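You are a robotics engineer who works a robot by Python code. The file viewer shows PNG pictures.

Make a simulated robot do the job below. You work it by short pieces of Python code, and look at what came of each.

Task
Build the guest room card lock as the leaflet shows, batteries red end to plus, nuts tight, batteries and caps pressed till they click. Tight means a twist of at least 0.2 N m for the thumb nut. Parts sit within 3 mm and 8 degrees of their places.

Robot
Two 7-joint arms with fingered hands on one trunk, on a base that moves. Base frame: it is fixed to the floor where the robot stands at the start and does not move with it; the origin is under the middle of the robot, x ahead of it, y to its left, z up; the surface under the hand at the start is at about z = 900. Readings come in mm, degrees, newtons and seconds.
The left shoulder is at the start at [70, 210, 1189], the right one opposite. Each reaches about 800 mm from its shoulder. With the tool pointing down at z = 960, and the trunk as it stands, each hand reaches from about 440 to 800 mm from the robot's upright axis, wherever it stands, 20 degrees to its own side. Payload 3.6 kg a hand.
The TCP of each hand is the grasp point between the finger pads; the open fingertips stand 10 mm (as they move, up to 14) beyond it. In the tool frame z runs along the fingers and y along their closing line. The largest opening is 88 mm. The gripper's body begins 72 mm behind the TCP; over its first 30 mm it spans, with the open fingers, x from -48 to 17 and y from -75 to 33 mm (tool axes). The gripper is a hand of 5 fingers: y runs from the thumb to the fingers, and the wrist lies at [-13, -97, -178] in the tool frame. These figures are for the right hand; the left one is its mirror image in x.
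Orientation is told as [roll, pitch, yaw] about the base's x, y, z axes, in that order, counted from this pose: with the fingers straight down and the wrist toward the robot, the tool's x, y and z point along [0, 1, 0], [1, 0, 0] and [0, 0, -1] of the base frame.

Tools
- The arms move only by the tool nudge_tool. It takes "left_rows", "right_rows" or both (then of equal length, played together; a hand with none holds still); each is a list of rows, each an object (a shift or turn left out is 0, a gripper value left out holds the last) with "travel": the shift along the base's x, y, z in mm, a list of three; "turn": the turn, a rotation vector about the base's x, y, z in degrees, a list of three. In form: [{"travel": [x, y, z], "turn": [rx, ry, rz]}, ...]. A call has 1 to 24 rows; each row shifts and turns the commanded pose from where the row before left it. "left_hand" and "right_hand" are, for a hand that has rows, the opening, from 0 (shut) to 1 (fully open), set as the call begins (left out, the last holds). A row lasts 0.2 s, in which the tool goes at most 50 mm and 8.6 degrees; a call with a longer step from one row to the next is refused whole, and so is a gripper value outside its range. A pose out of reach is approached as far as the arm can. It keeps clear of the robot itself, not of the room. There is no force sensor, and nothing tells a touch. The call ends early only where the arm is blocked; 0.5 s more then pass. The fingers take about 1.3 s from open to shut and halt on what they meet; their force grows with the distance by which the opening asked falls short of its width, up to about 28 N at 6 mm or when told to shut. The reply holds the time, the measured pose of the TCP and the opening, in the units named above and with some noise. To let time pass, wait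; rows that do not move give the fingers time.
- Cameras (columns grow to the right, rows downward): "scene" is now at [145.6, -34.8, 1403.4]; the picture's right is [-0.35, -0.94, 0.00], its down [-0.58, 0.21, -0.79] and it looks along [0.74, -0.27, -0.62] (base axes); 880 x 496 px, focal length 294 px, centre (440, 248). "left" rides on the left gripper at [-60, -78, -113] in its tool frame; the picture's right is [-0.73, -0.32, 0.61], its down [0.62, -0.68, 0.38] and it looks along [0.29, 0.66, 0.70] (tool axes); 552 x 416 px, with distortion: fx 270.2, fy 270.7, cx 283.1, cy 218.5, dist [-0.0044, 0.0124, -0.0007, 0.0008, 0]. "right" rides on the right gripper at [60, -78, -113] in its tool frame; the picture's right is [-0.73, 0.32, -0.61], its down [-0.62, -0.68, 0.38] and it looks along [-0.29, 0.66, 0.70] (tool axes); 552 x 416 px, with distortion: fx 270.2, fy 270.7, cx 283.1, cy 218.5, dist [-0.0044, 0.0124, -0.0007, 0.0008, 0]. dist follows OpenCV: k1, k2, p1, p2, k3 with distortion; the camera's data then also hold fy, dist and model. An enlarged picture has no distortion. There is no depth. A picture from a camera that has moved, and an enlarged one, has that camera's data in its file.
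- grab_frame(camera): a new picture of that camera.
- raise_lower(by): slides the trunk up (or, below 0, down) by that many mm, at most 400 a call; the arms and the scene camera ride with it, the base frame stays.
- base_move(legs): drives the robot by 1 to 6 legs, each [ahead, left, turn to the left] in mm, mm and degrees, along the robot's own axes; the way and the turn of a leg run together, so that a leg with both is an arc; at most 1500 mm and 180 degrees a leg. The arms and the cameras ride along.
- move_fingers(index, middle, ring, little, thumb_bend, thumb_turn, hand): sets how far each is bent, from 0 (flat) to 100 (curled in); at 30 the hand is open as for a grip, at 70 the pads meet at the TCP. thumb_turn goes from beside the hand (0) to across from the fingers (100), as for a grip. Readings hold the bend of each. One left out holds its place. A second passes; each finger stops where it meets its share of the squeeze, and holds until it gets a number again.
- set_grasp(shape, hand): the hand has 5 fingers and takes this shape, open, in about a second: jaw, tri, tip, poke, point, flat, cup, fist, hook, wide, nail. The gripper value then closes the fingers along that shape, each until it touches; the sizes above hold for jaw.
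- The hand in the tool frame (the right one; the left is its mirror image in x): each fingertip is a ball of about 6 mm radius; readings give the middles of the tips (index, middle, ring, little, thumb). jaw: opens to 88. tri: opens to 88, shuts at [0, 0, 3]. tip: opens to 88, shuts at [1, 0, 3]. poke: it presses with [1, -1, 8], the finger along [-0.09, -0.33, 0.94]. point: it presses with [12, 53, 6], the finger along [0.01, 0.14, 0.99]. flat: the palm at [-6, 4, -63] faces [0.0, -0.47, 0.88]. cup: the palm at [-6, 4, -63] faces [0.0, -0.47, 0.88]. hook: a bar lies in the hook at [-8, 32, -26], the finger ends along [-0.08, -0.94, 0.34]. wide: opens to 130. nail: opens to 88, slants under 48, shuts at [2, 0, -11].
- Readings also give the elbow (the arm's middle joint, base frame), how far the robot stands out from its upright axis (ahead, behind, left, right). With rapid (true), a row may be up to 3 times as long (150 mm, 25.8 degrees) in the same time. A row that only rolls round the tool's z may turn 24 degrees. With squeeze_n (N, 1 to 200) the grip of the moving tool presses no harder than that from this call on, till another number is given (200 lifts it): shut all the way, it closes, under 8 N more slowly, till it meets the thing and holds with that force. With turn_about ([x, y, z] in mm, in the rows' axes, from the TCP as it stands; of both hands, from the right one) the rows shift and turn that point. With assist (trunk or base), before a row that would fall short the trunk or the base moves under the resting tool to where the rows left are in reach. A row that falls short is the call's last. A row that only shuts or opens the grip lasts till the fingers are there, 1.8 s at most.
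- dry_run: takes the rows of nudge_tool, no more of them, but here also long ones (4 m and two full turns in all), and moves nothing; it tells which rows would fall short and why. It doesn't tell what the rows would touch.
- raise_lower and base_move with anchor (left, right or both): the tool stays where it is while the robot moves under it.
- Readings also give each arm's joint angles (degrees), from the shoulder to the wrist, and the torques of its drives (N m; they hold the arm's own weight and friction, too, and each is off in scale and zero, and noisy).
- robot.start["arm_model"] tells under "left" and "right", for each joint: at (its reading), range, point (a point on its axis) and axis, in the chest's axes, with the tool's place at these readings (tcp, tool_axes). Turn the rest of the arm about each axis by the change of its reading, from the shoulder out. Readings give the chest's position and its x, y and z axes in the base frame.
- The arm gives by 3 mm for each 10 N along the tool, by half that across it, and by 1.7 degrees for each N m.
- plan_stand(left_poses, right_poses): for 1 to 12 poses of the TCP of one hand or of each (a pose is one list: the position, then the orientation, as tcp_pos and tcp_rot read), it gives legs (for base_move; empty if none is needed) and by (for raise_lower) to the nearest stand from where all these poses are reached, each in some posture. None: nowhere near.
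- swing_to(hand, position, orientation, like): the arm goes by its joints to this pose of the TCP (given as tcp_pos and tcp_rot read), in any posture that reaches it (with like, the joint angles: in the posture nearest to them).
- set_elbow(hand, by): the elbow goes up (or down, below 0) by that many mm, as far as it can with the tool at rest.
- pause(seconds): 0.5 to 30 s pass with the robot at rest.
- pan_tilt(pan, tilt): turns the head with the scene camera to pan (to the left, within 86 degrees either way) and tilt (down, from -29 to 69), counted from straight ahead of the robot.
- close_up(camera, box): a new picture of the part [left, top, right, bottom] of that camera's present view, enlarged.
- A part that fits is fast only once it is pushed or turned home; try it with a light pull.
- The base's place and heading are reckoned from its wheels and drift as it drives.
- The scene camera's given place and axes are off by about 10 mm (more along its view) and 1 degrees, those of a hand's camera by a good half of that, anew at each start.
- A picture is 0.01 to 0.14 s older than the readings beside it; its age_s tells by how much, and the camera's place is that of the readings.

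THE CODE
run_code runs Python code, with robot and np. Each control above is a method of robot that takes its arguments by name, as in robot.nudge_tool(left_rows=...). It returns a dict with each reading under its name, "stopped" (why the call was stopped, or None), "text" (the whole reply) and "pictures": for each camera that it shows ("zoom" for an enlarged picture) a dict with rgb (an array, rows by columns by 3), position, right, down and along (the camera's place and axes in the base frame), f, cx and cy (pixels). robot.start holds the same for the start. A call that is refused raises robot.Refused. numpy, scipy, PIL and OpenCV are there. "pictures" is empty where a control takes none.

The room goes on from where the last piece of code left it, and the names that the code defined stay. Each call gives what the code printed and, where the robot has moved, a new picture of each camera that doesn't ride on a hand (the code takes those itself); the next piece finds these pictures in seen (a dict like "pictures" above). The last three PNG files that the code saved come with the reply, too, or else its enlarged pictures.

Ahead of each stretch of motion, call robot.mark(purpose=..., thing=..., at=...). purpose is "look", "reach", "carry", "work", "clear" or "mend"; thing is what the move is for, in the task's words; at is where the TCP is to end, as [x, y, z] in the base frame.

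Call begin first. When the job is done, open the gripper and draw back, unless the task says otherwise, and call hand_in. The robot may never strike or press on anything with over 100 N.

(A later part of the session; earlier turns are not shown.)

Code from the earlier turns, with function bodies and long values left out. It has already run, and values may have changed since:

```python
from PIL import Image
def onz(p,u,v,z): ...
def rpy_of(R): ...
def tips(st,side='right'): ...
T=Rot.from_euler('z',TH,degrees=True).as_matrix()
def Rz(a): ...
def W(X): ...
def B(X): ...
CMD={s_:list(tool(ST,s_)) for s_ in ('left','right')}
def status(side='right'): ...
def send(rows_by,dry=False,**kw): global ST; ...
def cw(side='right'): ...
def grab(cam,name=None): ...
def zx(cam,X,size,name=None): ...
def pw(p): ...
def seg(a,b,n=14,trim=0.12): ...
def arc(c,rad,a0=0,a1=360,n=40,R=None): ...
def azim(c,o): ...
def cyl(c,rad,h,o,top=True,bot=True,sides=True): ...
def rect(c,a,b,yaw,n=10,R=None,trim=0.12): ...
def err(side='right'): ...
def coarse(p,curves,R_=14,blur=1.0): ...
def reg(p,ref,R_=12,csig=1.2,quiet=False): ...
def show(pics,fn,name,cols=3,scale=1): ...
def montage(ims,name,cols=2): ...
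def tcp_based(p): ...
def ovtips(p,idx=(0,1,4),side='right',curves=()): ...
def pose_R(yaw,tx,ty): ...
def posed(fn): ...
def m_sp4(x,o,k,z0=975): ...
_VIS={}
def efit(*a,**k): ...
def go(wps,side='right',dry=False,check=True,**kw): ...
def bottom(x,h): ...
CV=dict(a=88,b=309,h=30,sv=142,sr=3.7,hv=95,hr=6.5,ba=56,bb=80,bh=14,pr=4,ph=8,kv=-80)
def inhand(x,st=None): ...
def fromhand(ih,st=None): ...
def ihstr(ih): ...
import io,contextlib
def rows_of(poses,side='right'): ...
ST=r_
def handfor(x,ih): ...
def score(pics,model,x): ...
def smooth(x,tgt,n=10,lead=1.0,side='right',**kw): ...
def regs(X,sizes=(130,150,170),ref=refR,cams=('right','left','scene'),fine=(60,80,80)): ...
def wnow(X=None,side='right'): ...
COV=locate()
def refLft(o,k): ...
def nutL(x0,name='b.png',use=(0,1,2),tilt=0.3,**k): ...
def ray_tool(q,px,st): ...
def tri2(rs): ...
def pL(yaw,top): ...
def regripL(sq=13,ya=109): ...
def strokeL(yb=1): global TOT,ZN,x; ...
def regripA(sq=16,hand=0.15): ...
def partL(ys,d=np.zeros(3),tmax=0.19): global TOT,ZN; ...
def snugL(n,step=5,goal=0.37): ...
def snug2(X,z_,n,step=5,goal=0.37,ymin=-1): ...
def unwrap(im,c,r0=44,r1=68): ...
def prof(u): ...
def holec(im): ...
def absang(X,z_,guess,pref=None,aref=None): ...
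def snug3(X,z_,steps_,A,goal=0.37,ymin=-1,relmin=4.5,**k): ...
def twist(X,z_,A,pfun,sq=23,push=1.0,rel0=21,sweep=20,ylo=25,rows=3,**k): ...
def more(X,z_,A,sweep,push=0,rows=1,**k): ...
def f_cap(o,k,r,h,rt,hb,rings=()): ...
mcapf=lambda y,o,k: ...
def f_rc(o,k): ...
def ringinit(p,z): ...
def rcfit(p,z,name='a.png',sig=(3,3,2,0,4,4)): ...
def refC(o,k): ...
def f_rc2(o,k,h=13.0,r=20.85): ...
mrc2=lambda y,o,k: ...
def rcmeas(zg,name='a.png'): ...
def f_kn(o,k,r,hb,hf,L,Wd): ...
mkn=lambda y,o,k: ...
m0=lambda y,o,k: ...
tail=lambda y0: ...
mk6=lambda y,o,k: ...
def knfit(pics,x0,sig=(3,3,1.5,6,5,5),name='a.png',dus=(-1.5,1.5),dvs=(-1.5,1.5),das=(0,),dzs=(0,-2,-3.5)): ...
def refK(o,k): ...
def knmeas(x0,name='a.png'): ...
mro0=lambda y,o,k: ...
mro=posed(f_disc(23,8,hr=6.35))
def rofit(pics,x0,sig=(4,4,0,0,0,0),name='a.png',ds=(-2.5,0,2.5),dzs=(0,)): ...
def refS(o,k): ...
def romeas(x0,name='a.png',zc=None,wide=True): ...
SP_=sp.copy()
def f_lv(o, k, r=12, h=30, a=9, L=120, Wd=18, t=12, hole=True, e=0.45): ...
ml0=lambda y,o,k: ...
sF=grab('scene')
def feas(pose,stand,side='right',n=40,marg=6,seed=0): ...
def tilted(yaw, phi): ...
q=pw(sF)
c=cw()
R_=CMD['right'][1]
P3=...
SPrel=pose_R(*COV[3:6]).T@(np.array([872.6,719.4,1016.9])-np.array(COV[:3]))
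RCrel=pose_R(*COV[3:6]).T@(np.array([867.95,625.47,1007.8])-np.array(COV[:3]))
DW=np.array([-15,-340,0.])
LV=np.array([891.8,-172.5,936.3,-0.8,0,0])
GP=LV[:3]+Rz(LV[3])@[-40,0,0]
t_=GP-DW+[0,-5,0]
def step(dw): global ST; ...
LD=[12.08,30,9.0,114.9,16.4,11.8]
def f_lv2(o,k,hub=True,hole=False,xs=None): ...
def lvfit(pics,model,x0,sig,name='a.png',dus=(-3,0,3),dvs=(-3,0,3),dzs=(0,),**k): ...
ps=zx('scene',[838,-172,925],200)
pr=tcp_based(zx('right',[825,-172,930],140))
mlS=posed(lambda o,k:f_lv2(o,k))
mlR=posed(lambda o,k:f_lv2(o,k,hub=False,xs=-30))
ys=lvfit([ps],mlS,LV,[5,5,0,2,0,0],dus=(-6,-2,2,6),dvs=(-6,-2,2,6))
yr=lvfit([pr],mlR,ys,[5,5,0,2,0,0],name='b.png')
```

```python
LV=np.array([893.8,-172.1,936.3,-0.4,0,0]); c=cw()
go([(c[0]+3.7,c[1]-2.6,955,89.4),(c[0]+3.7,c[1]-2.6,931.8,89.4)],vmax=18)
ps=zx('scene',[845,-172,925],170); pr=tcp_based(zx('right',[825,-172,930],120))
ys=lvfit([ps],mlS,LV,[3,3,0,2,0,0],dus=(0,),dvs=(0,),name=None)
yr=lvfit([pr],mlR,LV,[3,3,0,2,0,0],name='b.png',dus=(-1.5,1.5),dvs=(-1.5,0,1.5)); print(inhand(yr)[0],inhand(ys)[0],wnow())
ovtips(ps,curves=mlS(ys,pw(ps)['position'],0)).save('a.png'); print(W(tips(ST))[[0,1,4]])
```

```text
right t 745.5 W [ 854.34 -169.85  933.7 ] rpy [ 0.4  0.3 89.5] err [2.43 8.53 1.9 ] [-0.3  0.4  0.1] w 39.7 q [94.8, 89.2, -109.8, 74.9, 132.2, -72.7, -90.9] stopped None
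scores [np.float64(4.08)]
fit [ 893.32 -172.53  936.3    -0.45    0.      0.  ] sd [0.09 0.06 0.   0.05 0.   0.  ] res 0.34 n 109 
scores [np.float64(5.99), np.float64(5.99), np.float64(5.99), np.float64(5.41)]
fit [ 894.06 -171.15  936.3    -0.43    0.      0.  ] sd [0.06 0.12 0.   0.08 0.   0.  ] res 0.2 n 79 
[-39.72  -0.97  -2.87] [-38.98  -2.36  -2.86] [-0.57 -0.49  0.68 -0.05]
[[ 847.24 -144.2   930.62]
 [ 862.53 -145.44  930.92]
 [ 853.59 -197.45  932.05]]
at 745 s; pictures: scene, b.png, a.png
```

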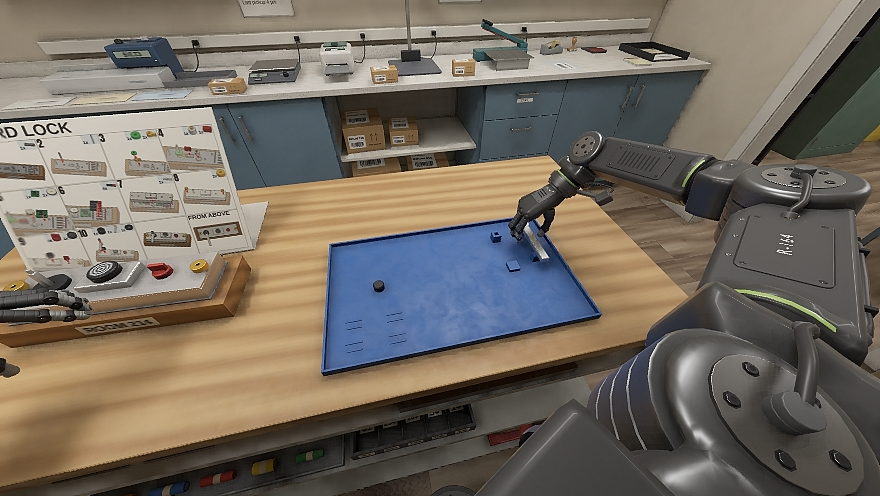

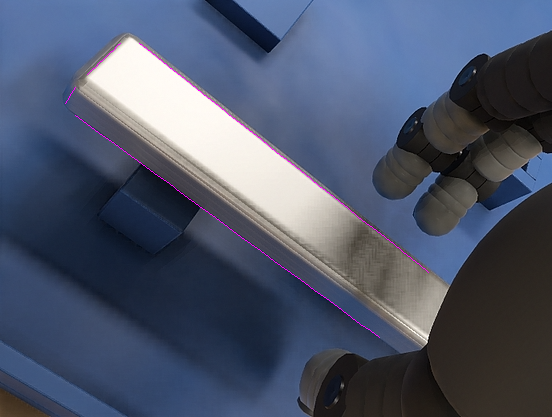

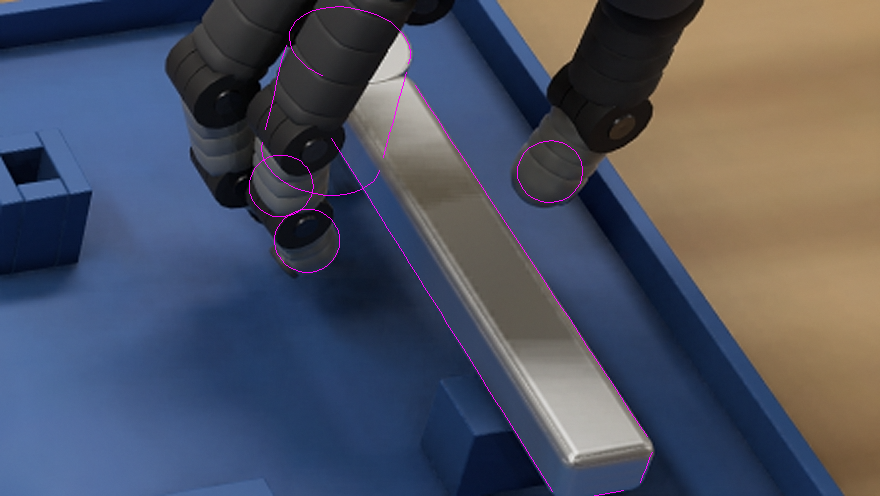

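```python
c=cw(); go([(c[0],c[1]-0.7,c[2]-1.0)],hand=0.03,sq=15,hold=3)
ps=zx('scene',[845,-172,925],170); pr=tcp_based(zx('right',[825,-172,930],120))
ys=lvfit([ps],mlS,ys,[2,3,1,2,2,2],dus=(0,),dvs=(-1.5,0,1.5),name='a.png')
yr=lvfit([pr],mlR,yr,[2,3,0,2,0,0],name='b.png',dus=(0,),dvs=(-1.5,0,1.5)); print(inhand(yr)[0],inhand(ys)[0],wnow(),ST['right_fingertips'])
```

```text
right t 746.9 W [ 855.42 -170.98  931.9 ] rpy [ 0.2  0.5 89.6] err [3.51 8.1  1.1 ] [-0.5  0.2  0.2] w 13.2 q [94.6, 89.1, -109.8, 74.8, 132.3, -72.6, -91.1] stopped None
scores [np.float64(4.21), np.float64(4.0), np.float64(2.97)]
fit [ 891.9  -171.81  937.12    0.6     4.      0.73] sd [0.73 0.53 0.76 0.11 0.37 0.13] res 0.36 n 99 
scores [np.float64(4.74), np.float64(4.73), np.float64(3.55)]
fit [ 894.67 -169.95  936.3    -0.      0.      0.  ] sd [0.07 0.15 0.   0.11 0.   0.  ] res 0.2 n 54 
[-39.23   1.26  -4.55] [-36.46  -0.62  -5.34] [-0.25  0.22  0.49  0.01] [[7.8, 10.3, 2.9], [-7.6, 10.9, 4.5], [-21.2, -5.4, -47.6], [-29.6, -6.9, -52.7], [0.5, -17.5, 2.6]]
at 747 s; pictures: scene, a.png, b.png
```

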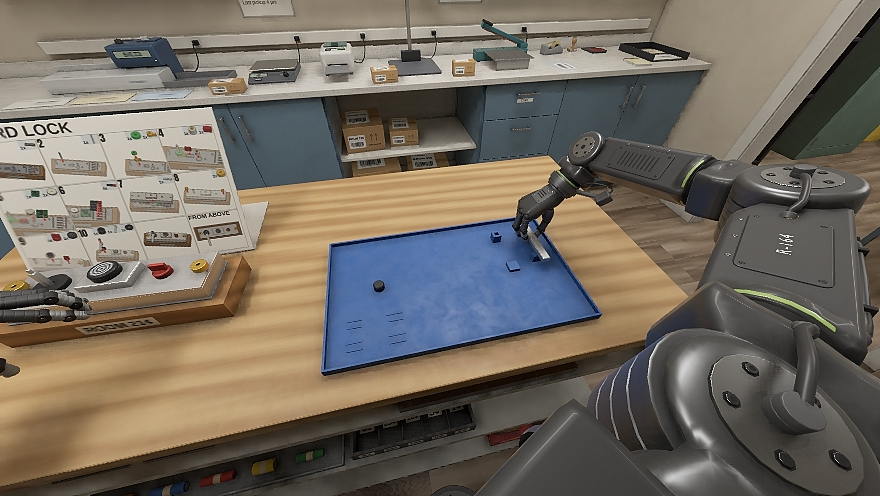

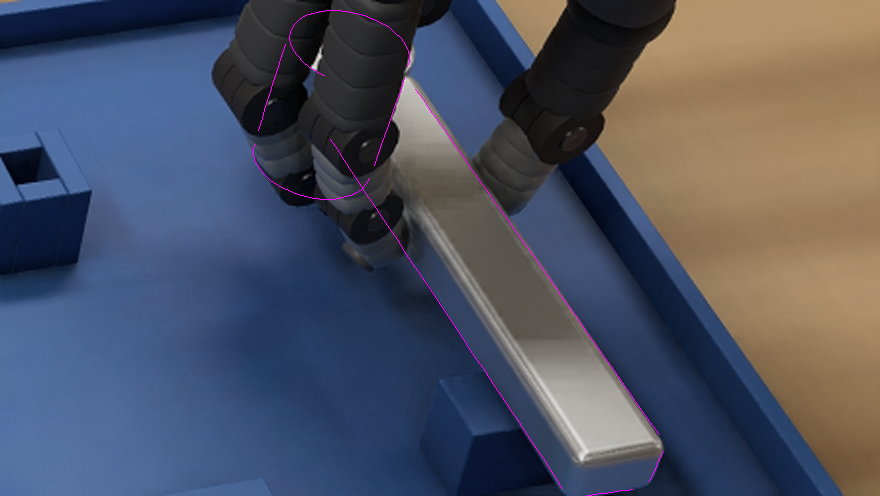

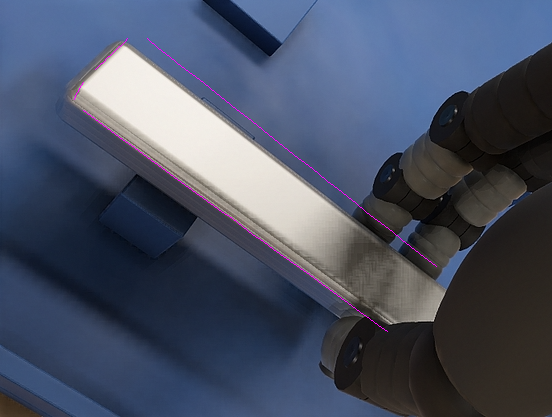

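```python
LV=np.array([893.3,-174.0,936.5,0.3,2,0]); IH=inhand(LV); c=cw()
robot.mark(purpose='carry',thing='lever',at=B([833,721,1012]).tolist())
send({'right':rows_of([(c[0],c[1],c[2]+dz,89.4) for dz in (3,11,24,37,44)])}); status()
x=fromhand(IH); print(x)
ps=zx('scene',[x[0]-50,x[1],x[2]-10],170); pr=tcp_based(zx('right',[x[0]-68,x[1],x[2]-6],120))
show([pw(ps),pw(pr)],lambda o,k:(mlS,mlR)[k](x,o,k),'a.png'); print(wnow(),ST['right_fingertips'])
zx('left',[x[0]-50,x[1],x[2]-10],200,'b.png');
```

```text
right t 748.5 W [ 852.98 -170.89  975.5 ] rpy [ 0.2  0.2 90. ] err [1.07 8.19 0.7 ] [-0.2  0.2  0.6] w 12.4 q [98.0, 90.9, -104.5, 76.8, 128.2, -79.0, -85.7] stopped None
[ 890.89 -173.67  980.09    0.7     2.3     0.01]
[ 0.4   0.74 -2.9   0.03] [[6.9, 10.6, 3.4], [-9.2, 10.5, 3.2], [-19.9, -5.4, -55.2], [-30.6, -5.0, -59.5], [-0.3, -15.8, 1.3]]
at 749 s; pictures: scene, a.png, b.png
```

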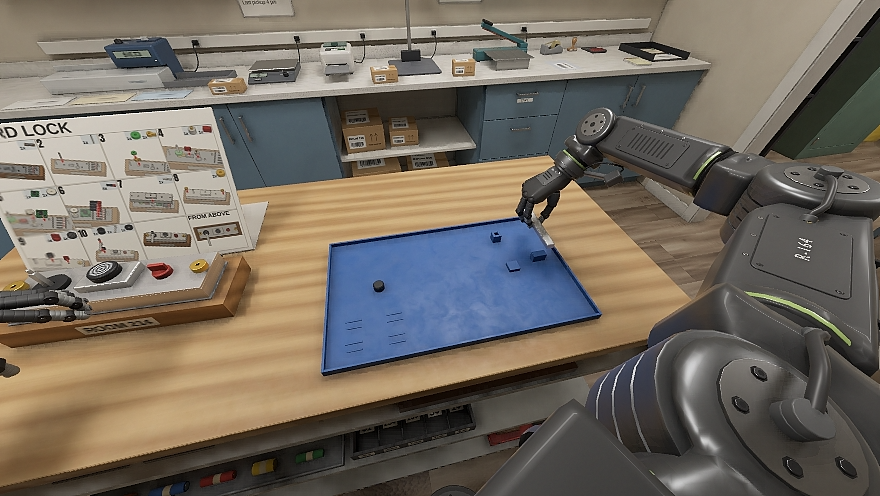

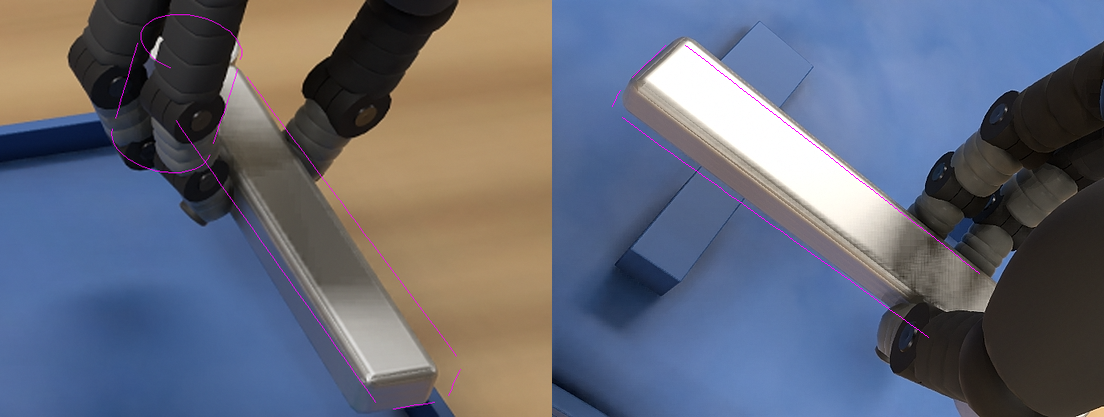

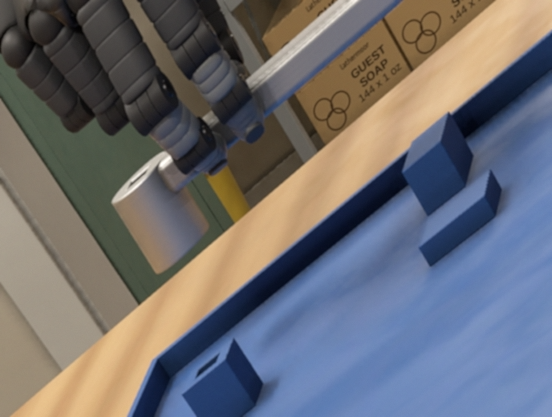

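```python
p0=W(np.r_[ST['robot x, y, heading'][:2],0]); r_=step(np.array([295.2,482.2,0])-p0-[2,0,0])
COV_old=np.array(COV).copy()
q=dict(pw(zx('scene',[868,625,960],440))); q['position']=q['position']+np.array([0.7,-1,-1.])
def mcv(x,o,k):
    _VIS.clear()
    return posed(lambda o,k:rect([0,0,0],CV['a'],CV['b'],0,n=80,trim=.01)+[arc(RCrel,r_+s_*0.585,n=30) for r_ in (8.73,13.56) for s_ in (-1,1)]+[seg([-43.75,154.85,0],[-43.75,154.85,-29.7],12)])(x,o,k)
d=coarse(q,mcv(COV,q['position'],0),R_=20); print(d)
# shift along the view ray back onto the cover's plane
ry=np.array(COV[:3])-q['position']; d=d-ry*d[2]/ry[2]
best=None
for da in (-0.6,0,0.6):
    y=efit([q],mcv,np.array(COV)+[d[0],d[1],0,da,0,0],[3,3,0,1,0,0],rng=(4,3,2),quiet=True); s=score([q],mcv,y)
    if best is None or s>best[0]: best=(s,y)
y=efit([q],mcv,best[1],[3,3,0,1,0,0],rng=(2,1.5),name='a.png'); print(COV_old)
```

```text
leg [152. 303.   0.] robot [425.5 384.9   7.8] W [293.48 493.02   0.  ] None
right t 751.2 W [871.84 177.88 975.4 ] rpy [ 0.4  0.4 90.4] err [-1.02 -1.13  0.6 ] [-0.4  0.4  0.1] w 11.6 q [98.0, 90.8, -104.5, 76.7, 128.2, -79.0, -85.6] stopped None
[-0.08  5.85 -1.35]
fit [865.65 631.34 978.1   -2.87   0.     0.  ] sd [0.06 0.05 0.   0.04 0.   0.  ] res 0.25 n 429 
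[867.93 625.68 978.1   -3.11   0.     0.  ]
at 751 s; pictures: scene, a.png
```

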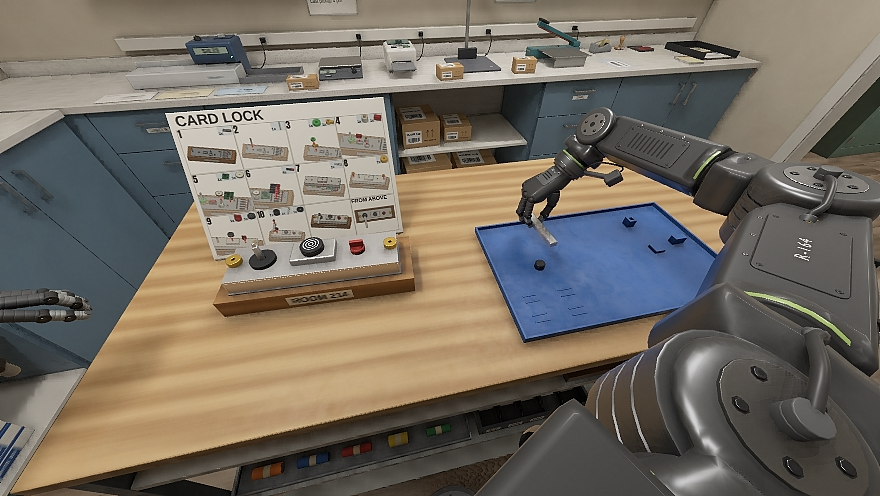

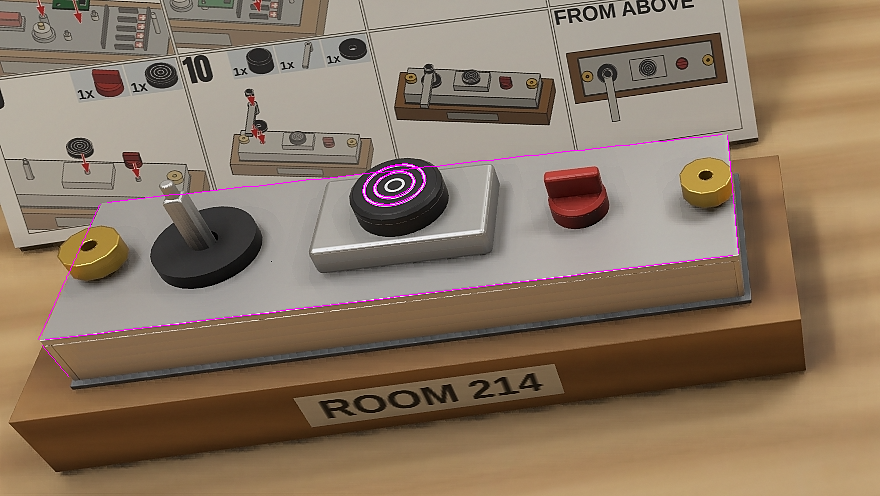

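```python
COV=y.copy()
def onC(rel): return np.array(COV[:3])+pose_R(*COV[3:6])@np.array(rel,float)
def refS(o,k): return mcv(COV,o,k)
SP=np.r_[onC(SPrel),COV[3],0,0]; print(SP)
P2=regs([SP[0],SP[1],1003],sizes=(230,260),ref=refS,cams=('left','scene'),fine=(70,80))
sp=efit(P2,lambda x_,o,k:m_sp4(x_,o,k,z0=992),SP,[1,1,1,2,1.5,1.5],rng=(7,5,3,2),name='b.png')
x=fromhand(IH); print(x)
ps=zx('scene',[x[0]-50,x[1],x[2]-10],170); pr=tcp_based(zx('right',[x[0]-68,x[1],x[2]-6],120)); pl=tcp_based(zx('left',[x[0]-50,x[1],x[2]-10],170))
show([pw(ps),pw(pr),pw(pl)],lambda o,k:(mlS,mlR,mlS)[k](x,o,k),'a.png'); print(wnow(),ST['right_fingertips'])
sC=zx('scene',[799,182,915],60); rC=tcp_based(zx('right',[799,182,915],50)); montage([Image.fromarray(np.asarray(p['rgb']).astype(np.uint8)) for p in (sC,rC)],'c.png')
```

```text
[ 869.93  725.08 1016.9    -2.87    0.      0.  ]
left shift [0.4 1.  1.5]; scene shift [ 0.  -1.2 -0.1]; 
fit [ 869.9   725.01 1017.07   -2.33   -0.03    0.33] sd [0.03 0.02 0.03 0.22 0.1  0.12] res 0.24 n 222 
[909.78 175.38 979.86   1.1    2.1    0.23]
[ 0.56  1.03 -2.27  0.08] [[6.9, 10.6, 3.4], [-6.5, 10.8, 3.6], [-21.0, -4.6, -54.7], [-30.6, -5.0, -59.5], [-0.8, -15.2, 1.8]]
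at 751 s; pictures: b.png, a.png, c.png
```

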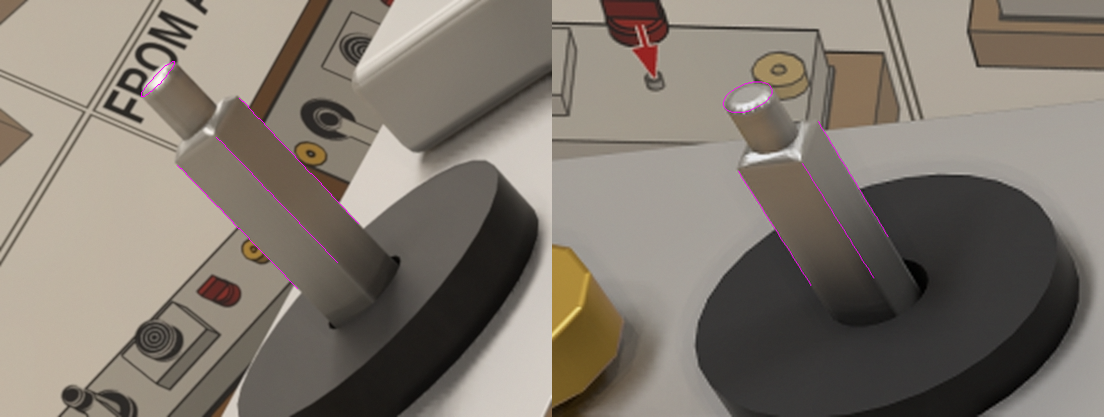

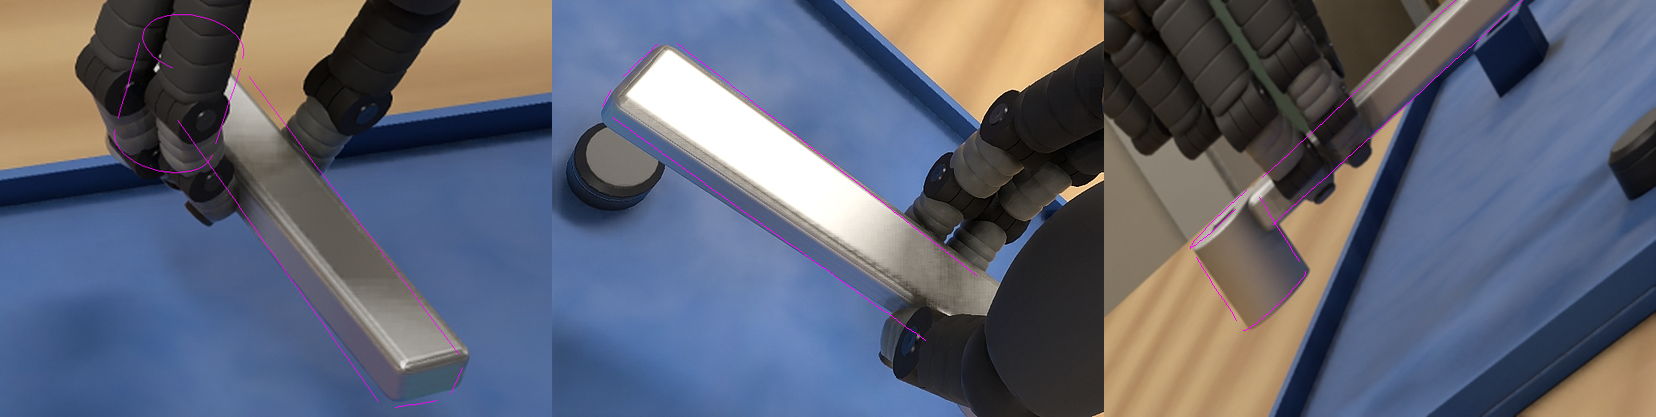

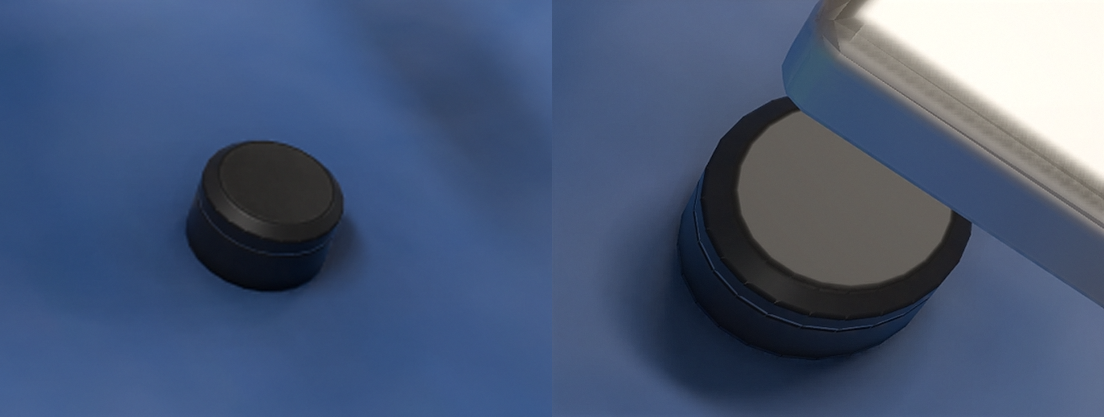

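```python
SP=sp.copy(); h_=handfor([SP[0],SP[1],1064,-2.6,2,0],IH); print(np.round(h_[:3],1),rpy_of(T.T@h_[3]))
e=err(); tg=np.array(h_[:3])-[0,0,0]
robot.mark(purpose='carry',thing='lever',at=B(tg-[0,0,48]).tolist())
go([(860,300,1035,89.5),(845,450,1070,88.5),(tg[0]+1,tg[1]-25,1070,h_[3]),(tg[0]+1,tg[1],tg[2],h_[3])],vmax=38)
x=fromhand(IH); print(x)
grab('right','b.png')
P3=regs([SP[0]-45,SP[1],1040],sizes=(260,260,300),ref=refS,fine=(150,160,170))
mlA=lambda x,o,k:(mlR,mlS,mlS)[k](x,o,k)
show(P3,lambda o,k:mlA(x,o,k)+m_sp4(SP,o,k,z0=990),'a.png'); show([p['_wide'] for p in P3],refS,'c.png')
```

```text
[ 832.2  729.9 1059.5] [ 0.3   0.5  86.71]
right t 756.0 W [ 829.8   727.63 1058.7 ] rpy [ 0.4  0.9 86.9] err [-3.41 -2.31 -0.77] [-0.39  0.12  0.19] w 11.6 q [102.3, 24.7, -100.0, 78.3, 109.5, -52.1, -12.5] stopped None
[ 867.52  722.86 1063.19   -2.4     1.61    0.13]
right shift [ 2.  -0.4  1.3]; left shift [ 0.3 -1.8  0.6]; scene shift [-0.3 -0.1  0.2];
at 756 s; pictures: scene, b.png, a.png, c.png
```

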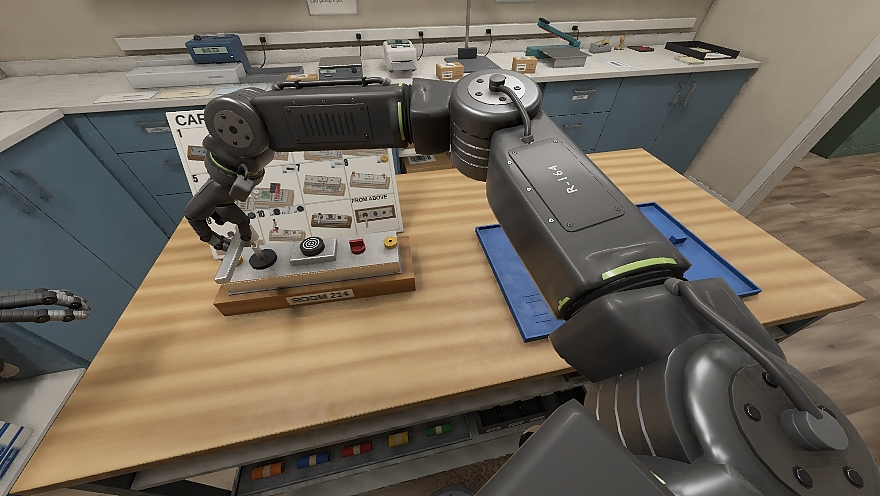

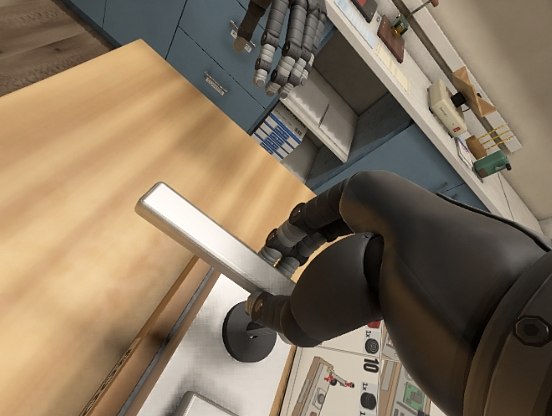

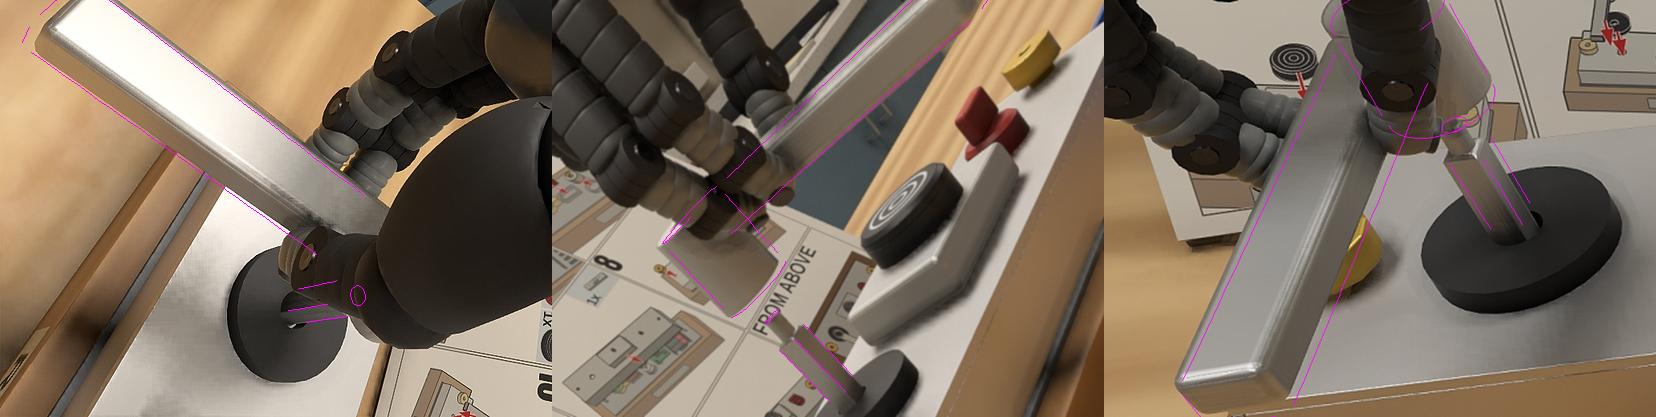

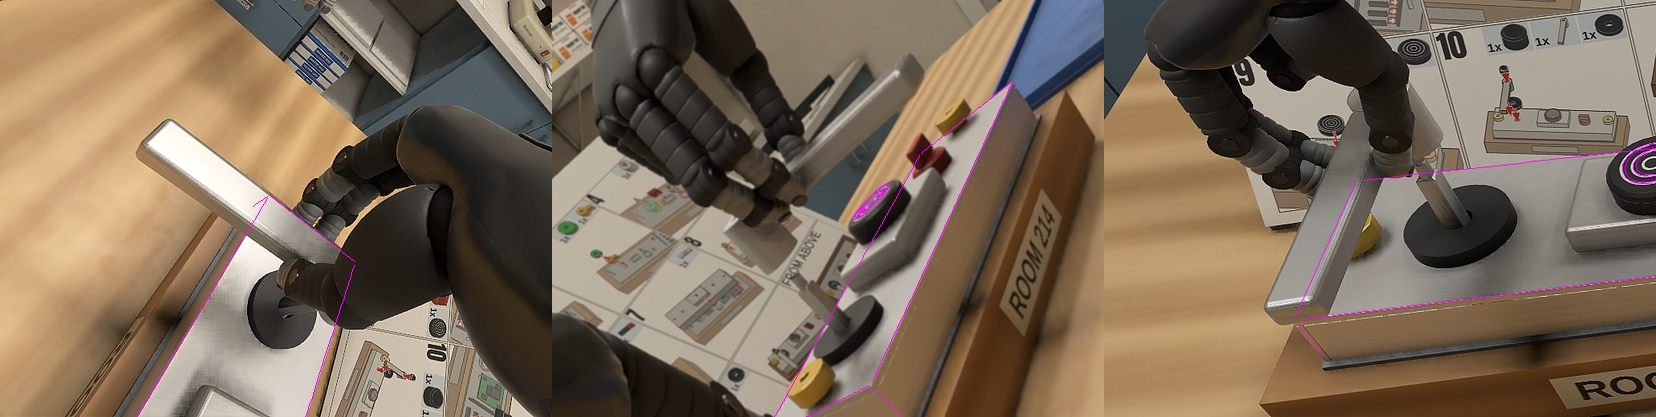

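```python
ROS=efit(P2,mro,np.r_[onC(pose_R(*COV_old[3:6]).T@(np.array([872.7,718.5,986.2])-COV_old[:3])),0,0,0],[2,2,.5,0,0,0],rng=(7,4,2))
def refP(o,k):
    _VIS.clear()
    return mro(ROS,o,k)[:-1]+mro(ROS,o,k)[:2]+[arc(ROS[:3],6.35)]+m_sp4(SP,o,k,z0=992)[:3]
def regs2(views,ref,refw=None):
    """views: (cam, centre and size of the picture that is registered, list of (centre,size) that inherit the shift)"""
    out=[]
    for c_,(X,s_),fs in views:
        w_=zx(c_,X,s_); q=reg(w_,ref,quiet=True); d=q['position']-pw(tcp_based(w_))['position']; print(c_,'shift',d.round(1),end='; ')
        for X2,s2 in fs:
            z_=dict(pw(tcp_based(zx(c_,X2,s2)))); z_['position']=z_['position']+d; z_['_wide']=q; out.append(z_)
    print(); return out
def lvviews(x):
    Xr=[SP[0],SP[1],997]; hub=np.array(x[:3])-[0,0,20]; arm=np.array(x[:3])-[68,0,6]
    return regs2([('right',(Xr,150),[(arm,125)]),('left',(Xr,110),[(hub,70),(arm,140)]),('scene',(Xr,110),[(hub,75),(arm,150)])],lambda o,k:refP(o,k)+refS(o,k)[:4])
V=lvviews(x)
def f_hub(o,k):
    r,h=LD[:2]; c=cyl([0,0,0],r,h,o,top=False); a=azim(np.zeros(3),o)
    if k==1: return [c[0],c[1],c[2][4:],arc([0,0,-0.15],r-0.15,-20,60,14)]
    return [arc([0,0,-h+.2],r-.15,a+15,a+88,14),c[2],arc([0,0,-0.15],r-0.15,60,130,12)]
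def mlV(x,o,k): return posed(lambda o,k:f_hub(o,k) if k in (1,3) else f_lv2(o,k,hub=False,xs=-52))(x,o,k)
show(V+[V[0]['_wide'],V[1]['_wide'],V[3]['_wide']],lambda o,k:(mlV(x+[2,1.5,1.3,0,0,0],o,k) if k<5 else [])+refP(o,k),'a.png',cols=3)
```

```text
fit [870.17 724.27 986.17   0.     0.     0.  ] sd [0.03 0.02 0.02 0.   0.   0.  ] res 0.25 n 166 
right shift [ 1.5 -0.6  1.9]; left shift [-0.8 -0.8  1.4]; scene shift [-1.8 -2.1  1.5];
at 756 s; pictures: a.png
```

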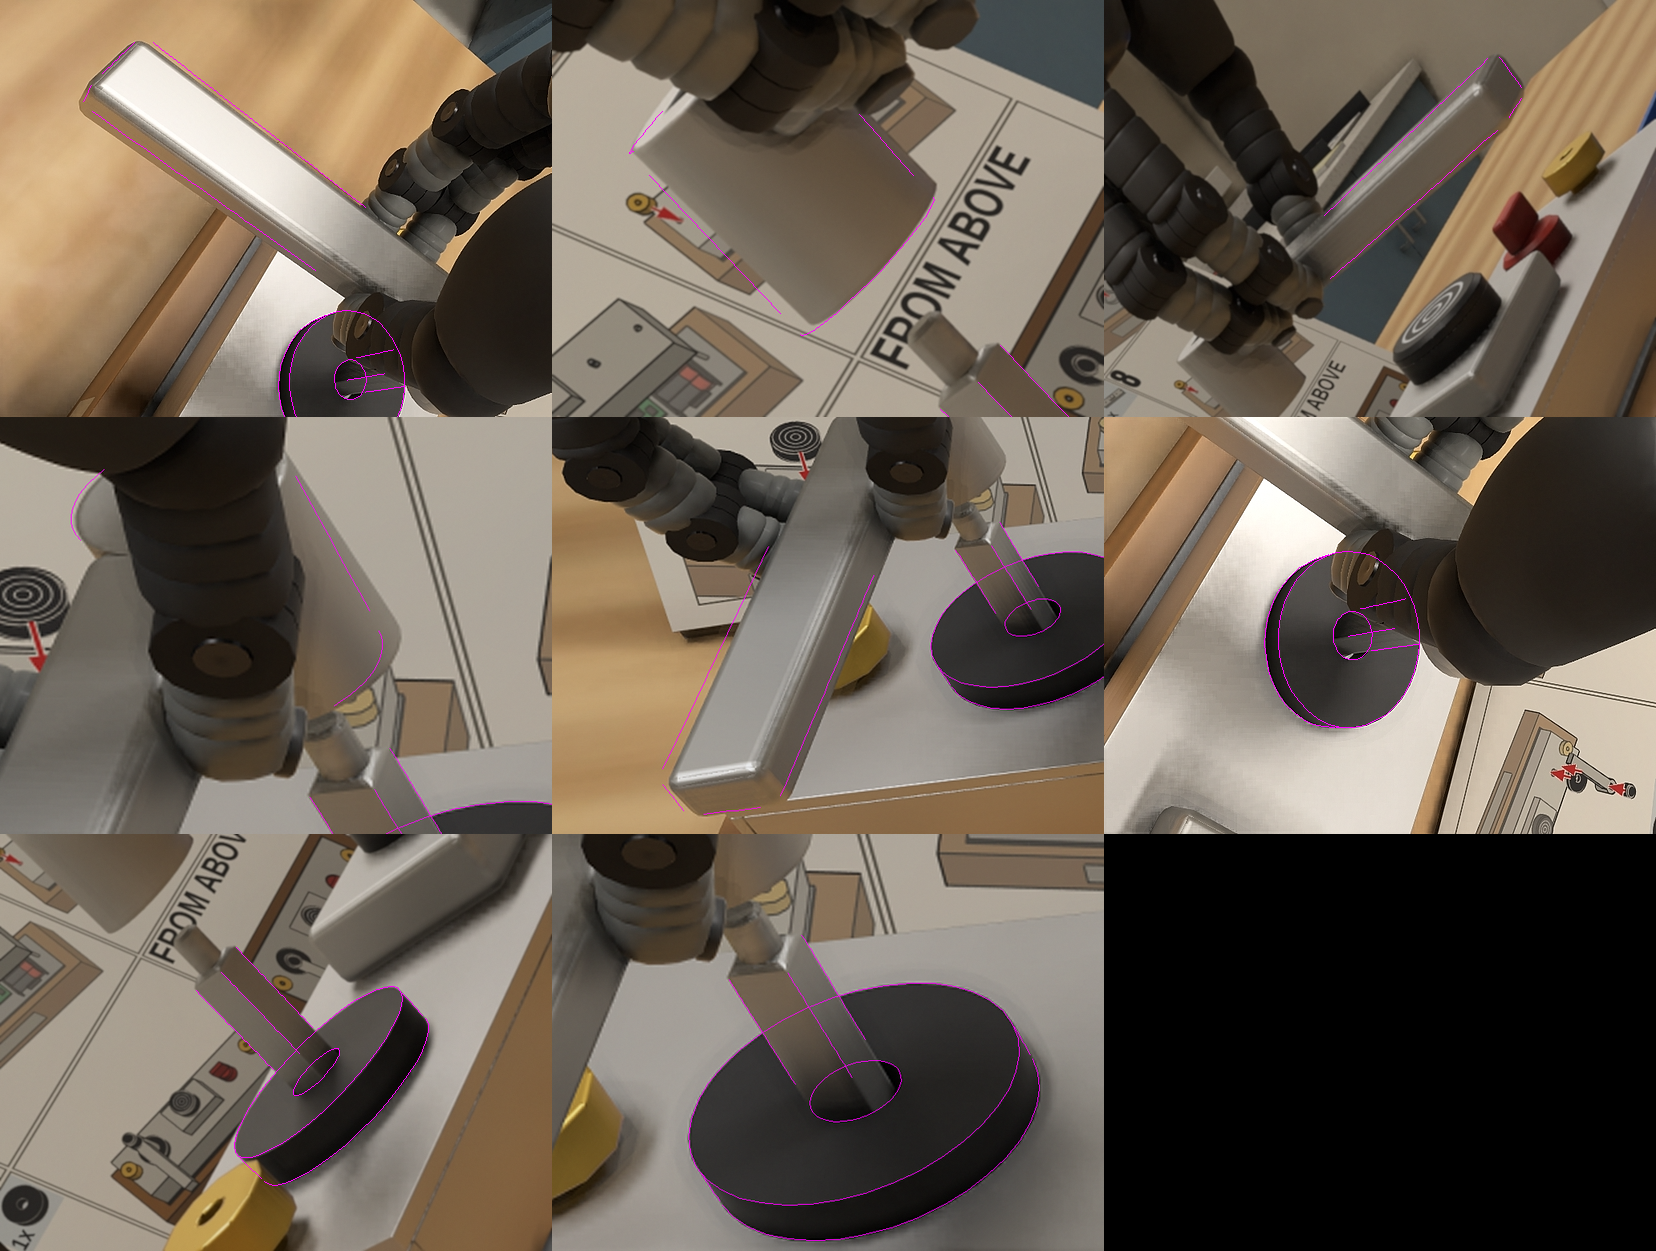

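```python
def lvmeas(x0,name='a.png',V=None,dus=(-1,1),dvs=(-1,1)):
    if V is None:
        with contextlib.redirect_stdout(io.StringIO()): V=lvviews(x0)
    y=lvfit(V,mlV,x0,[3,3,2,2,3,3],name=name,dus=dus,dvs=dvs,cols=3)
    print(ihstr(inhand(y)),'hub bottom - spindle',(bottom(y,30)-SP[:3]).round(2),'F',wnow(),[ST['right_fingertips'][i] for i in (0,1,4)]); return y
y=lvmeas(x+[1.2,-0.3,1.3,0,-1,0],V=V)
```

```text
scores [np.float64(6.19), np.float64(6.19), np.float64(6.17), np.float64(6.12)]
fit [ 869.32  724.05 1064.94   -2.     -3.05   -0.1 ] sd [0.04 0.05 0.03 0.03 0.18 0.03] res 0.44 n 293 
(array([-39.61,  -1.53,  -6.5 ]), array([ -2.18,   1.17, -88.9 ])) hub bottom - spindle [-0.53 -2.55 17.92] F [ 0.48  0.89 -2.18 -0.07] [[6.9, 10.6, 3.4], [-5.9, 10.2, 3.0], [0.4, -15.3, 1.4]]
at 756 s; pictures: a.png
```

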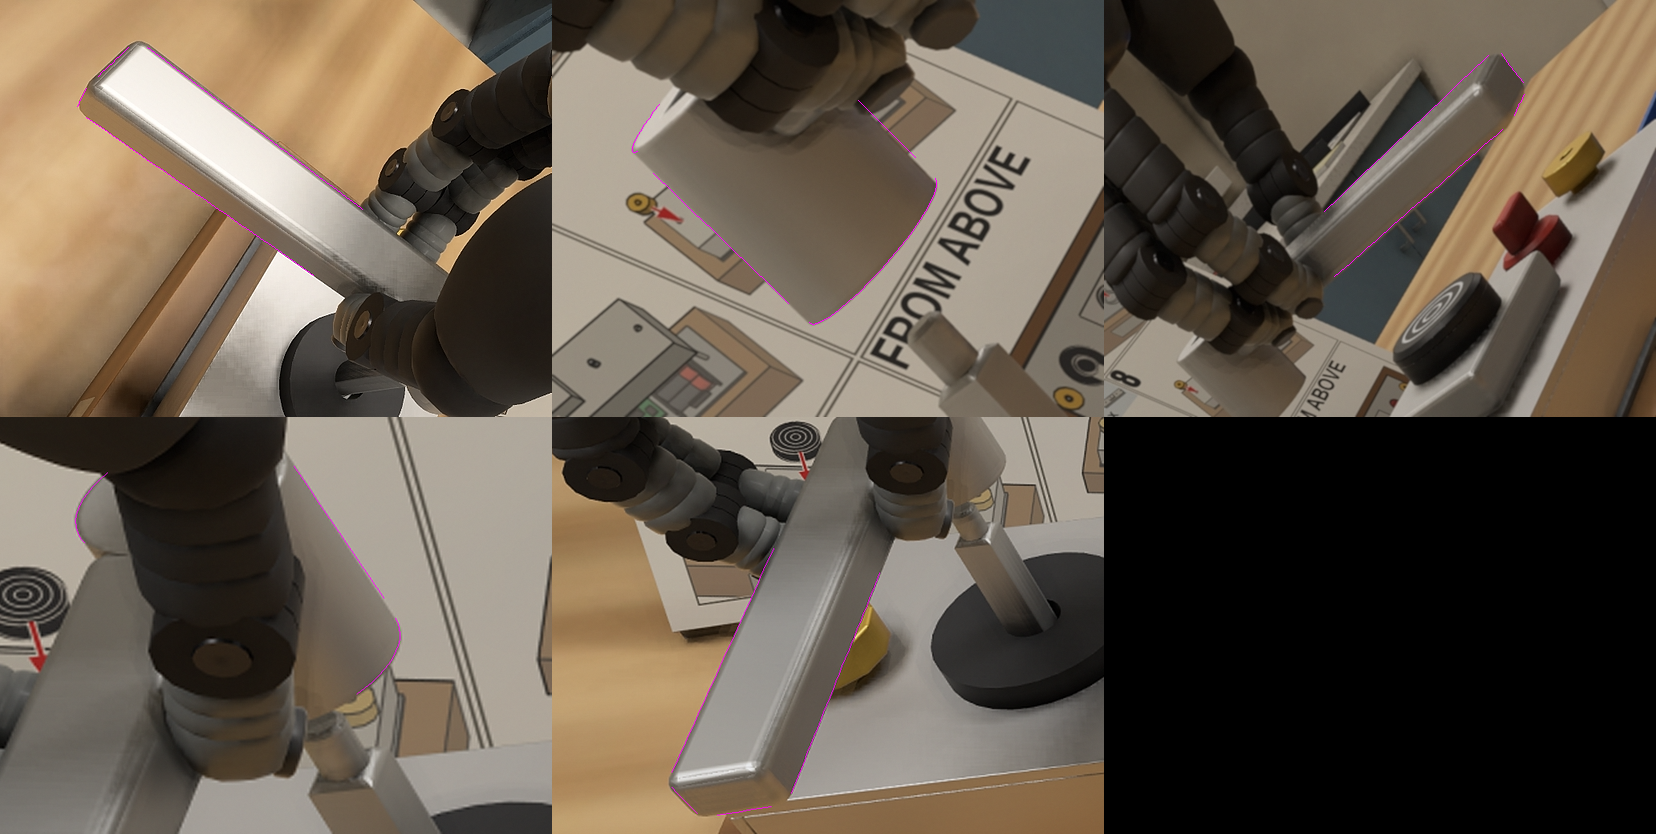

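```python
tg=[SP[0],SP[1],1055.6,-2.5,0,0.2]
smooth(y,tg,n=5,lead=0.8); y=lvmeas(np.array(tg))
```

```text
right t 757.2 W [ 831.83  728.88 1052.  ] rpy [ 1.3 -2.1 86.4] err [-1.97 -2.68  1.47] [-0.38  0.55  0.23] w 11.6 q [100.5, 26.0, -99.3, 79.6, 108.8, -48.8, -12.4] stopped None
scores [np.float64(3.53), np.float64(3.14), np.float64(3.05), np.float64(2.74)]
fit [ 870.8   726.41 1056.99   -3.78   -2.95   -0.34] sd [0.06 0.09 0.04 0.07 0.27 0.04] res 0.43 n 164 
(array([-38.93,   0.17,  -5.87]), array([ -5.38,   2.5 , -90.17])) hub bottom - spindle [ 1.08 -0.14  9.96] F [-0.2  -1.04 -0.7   0.02] [[6.9, 10.6, 3.4], [-7.7, 8.6, 2.7], [2.3, -15.3, 2.3]]
at 757 s; pictures: scene, a.png
```

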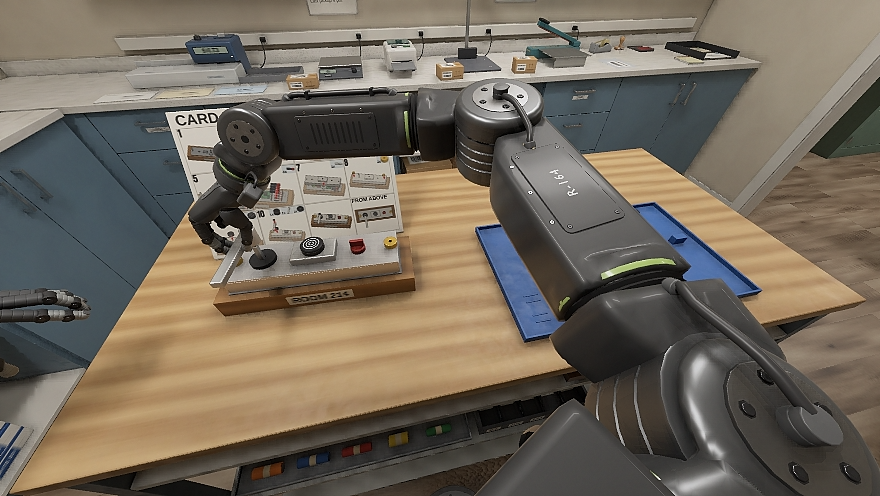

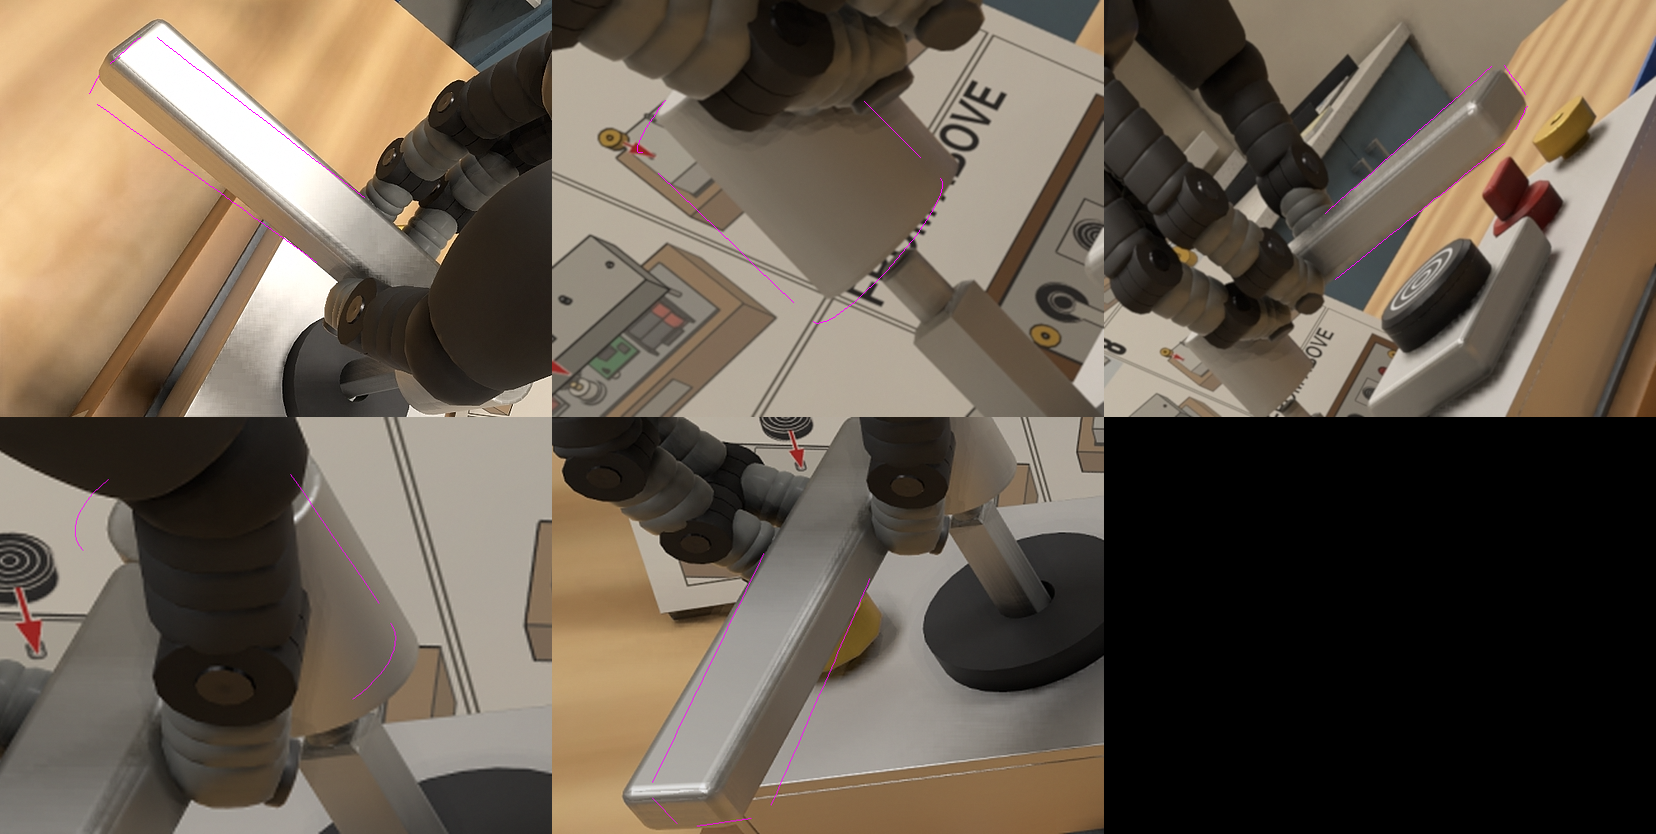

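```python
def lvmeas(x0,name='a.png',V=None,das=(-4,-2,0,2,4),dvs=(-1.5,0,1.5),piv=40):
    if V is None:
        with contextlib.redirect_stdout(io.StringIO()): V=lvviews(x0)
    res=[]
    for da in das:
        for dv in dvs:
            y=efit(V,mlV,np.array(x0[:6])+[0,dv+piv*np.radians(da),0,da,0,0],[3,3,2,2,3,3],rng=(9,4),quiet=True); res.append((score(V,mlV,y),y))
    res.sort(key=lambda t:-t[0]); print('scores',[round(r_[0],2) for r_ in res[:4]])
    y=efit(V,mlV,res[0][1],[3,3,2,2,3,3],rng=(5,3,1.5),name=name,cols=3)
    print(ihstr(inhand(y)),'hub bottom - spindle',(bottom(y,30)-SP[:3]).round(2),'F',wnow(),[ST['right_fingertips'][i] for i in (0,1,4)],ST['right_bend']); return y
y=lvmeas(np.array([870,721.5,1056.5,-8,-1,0]),das=(-2,0,2))
```

```text
scores [np.float64(6.15), np.float64(6.11), np.float64(5.92), np.float64(5.2)]
fit [ 868.92  722.1  1057.05   -8.04   -0.52   -0.25] sd [0.04 0.06 0.04 0.04 0.18 0.04] res 0.4 n 281 
(array([-37.32,  -4.24,  -6.05]), array([ -3.36,   0.68, -94.45])) hub bottom - spindle [-0.85 -3.18  9.98] F [-0.2  -1.04 -0.7   0.02] [[6.9, 10.6, 3.4], [-7.7, 8.6, 2.7], [2.3, -15.3, 2.3]] [66.0, 67.0, 100.0, 100.0, 61.0, 100.0]
at 757 s; pictures: a.png
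```

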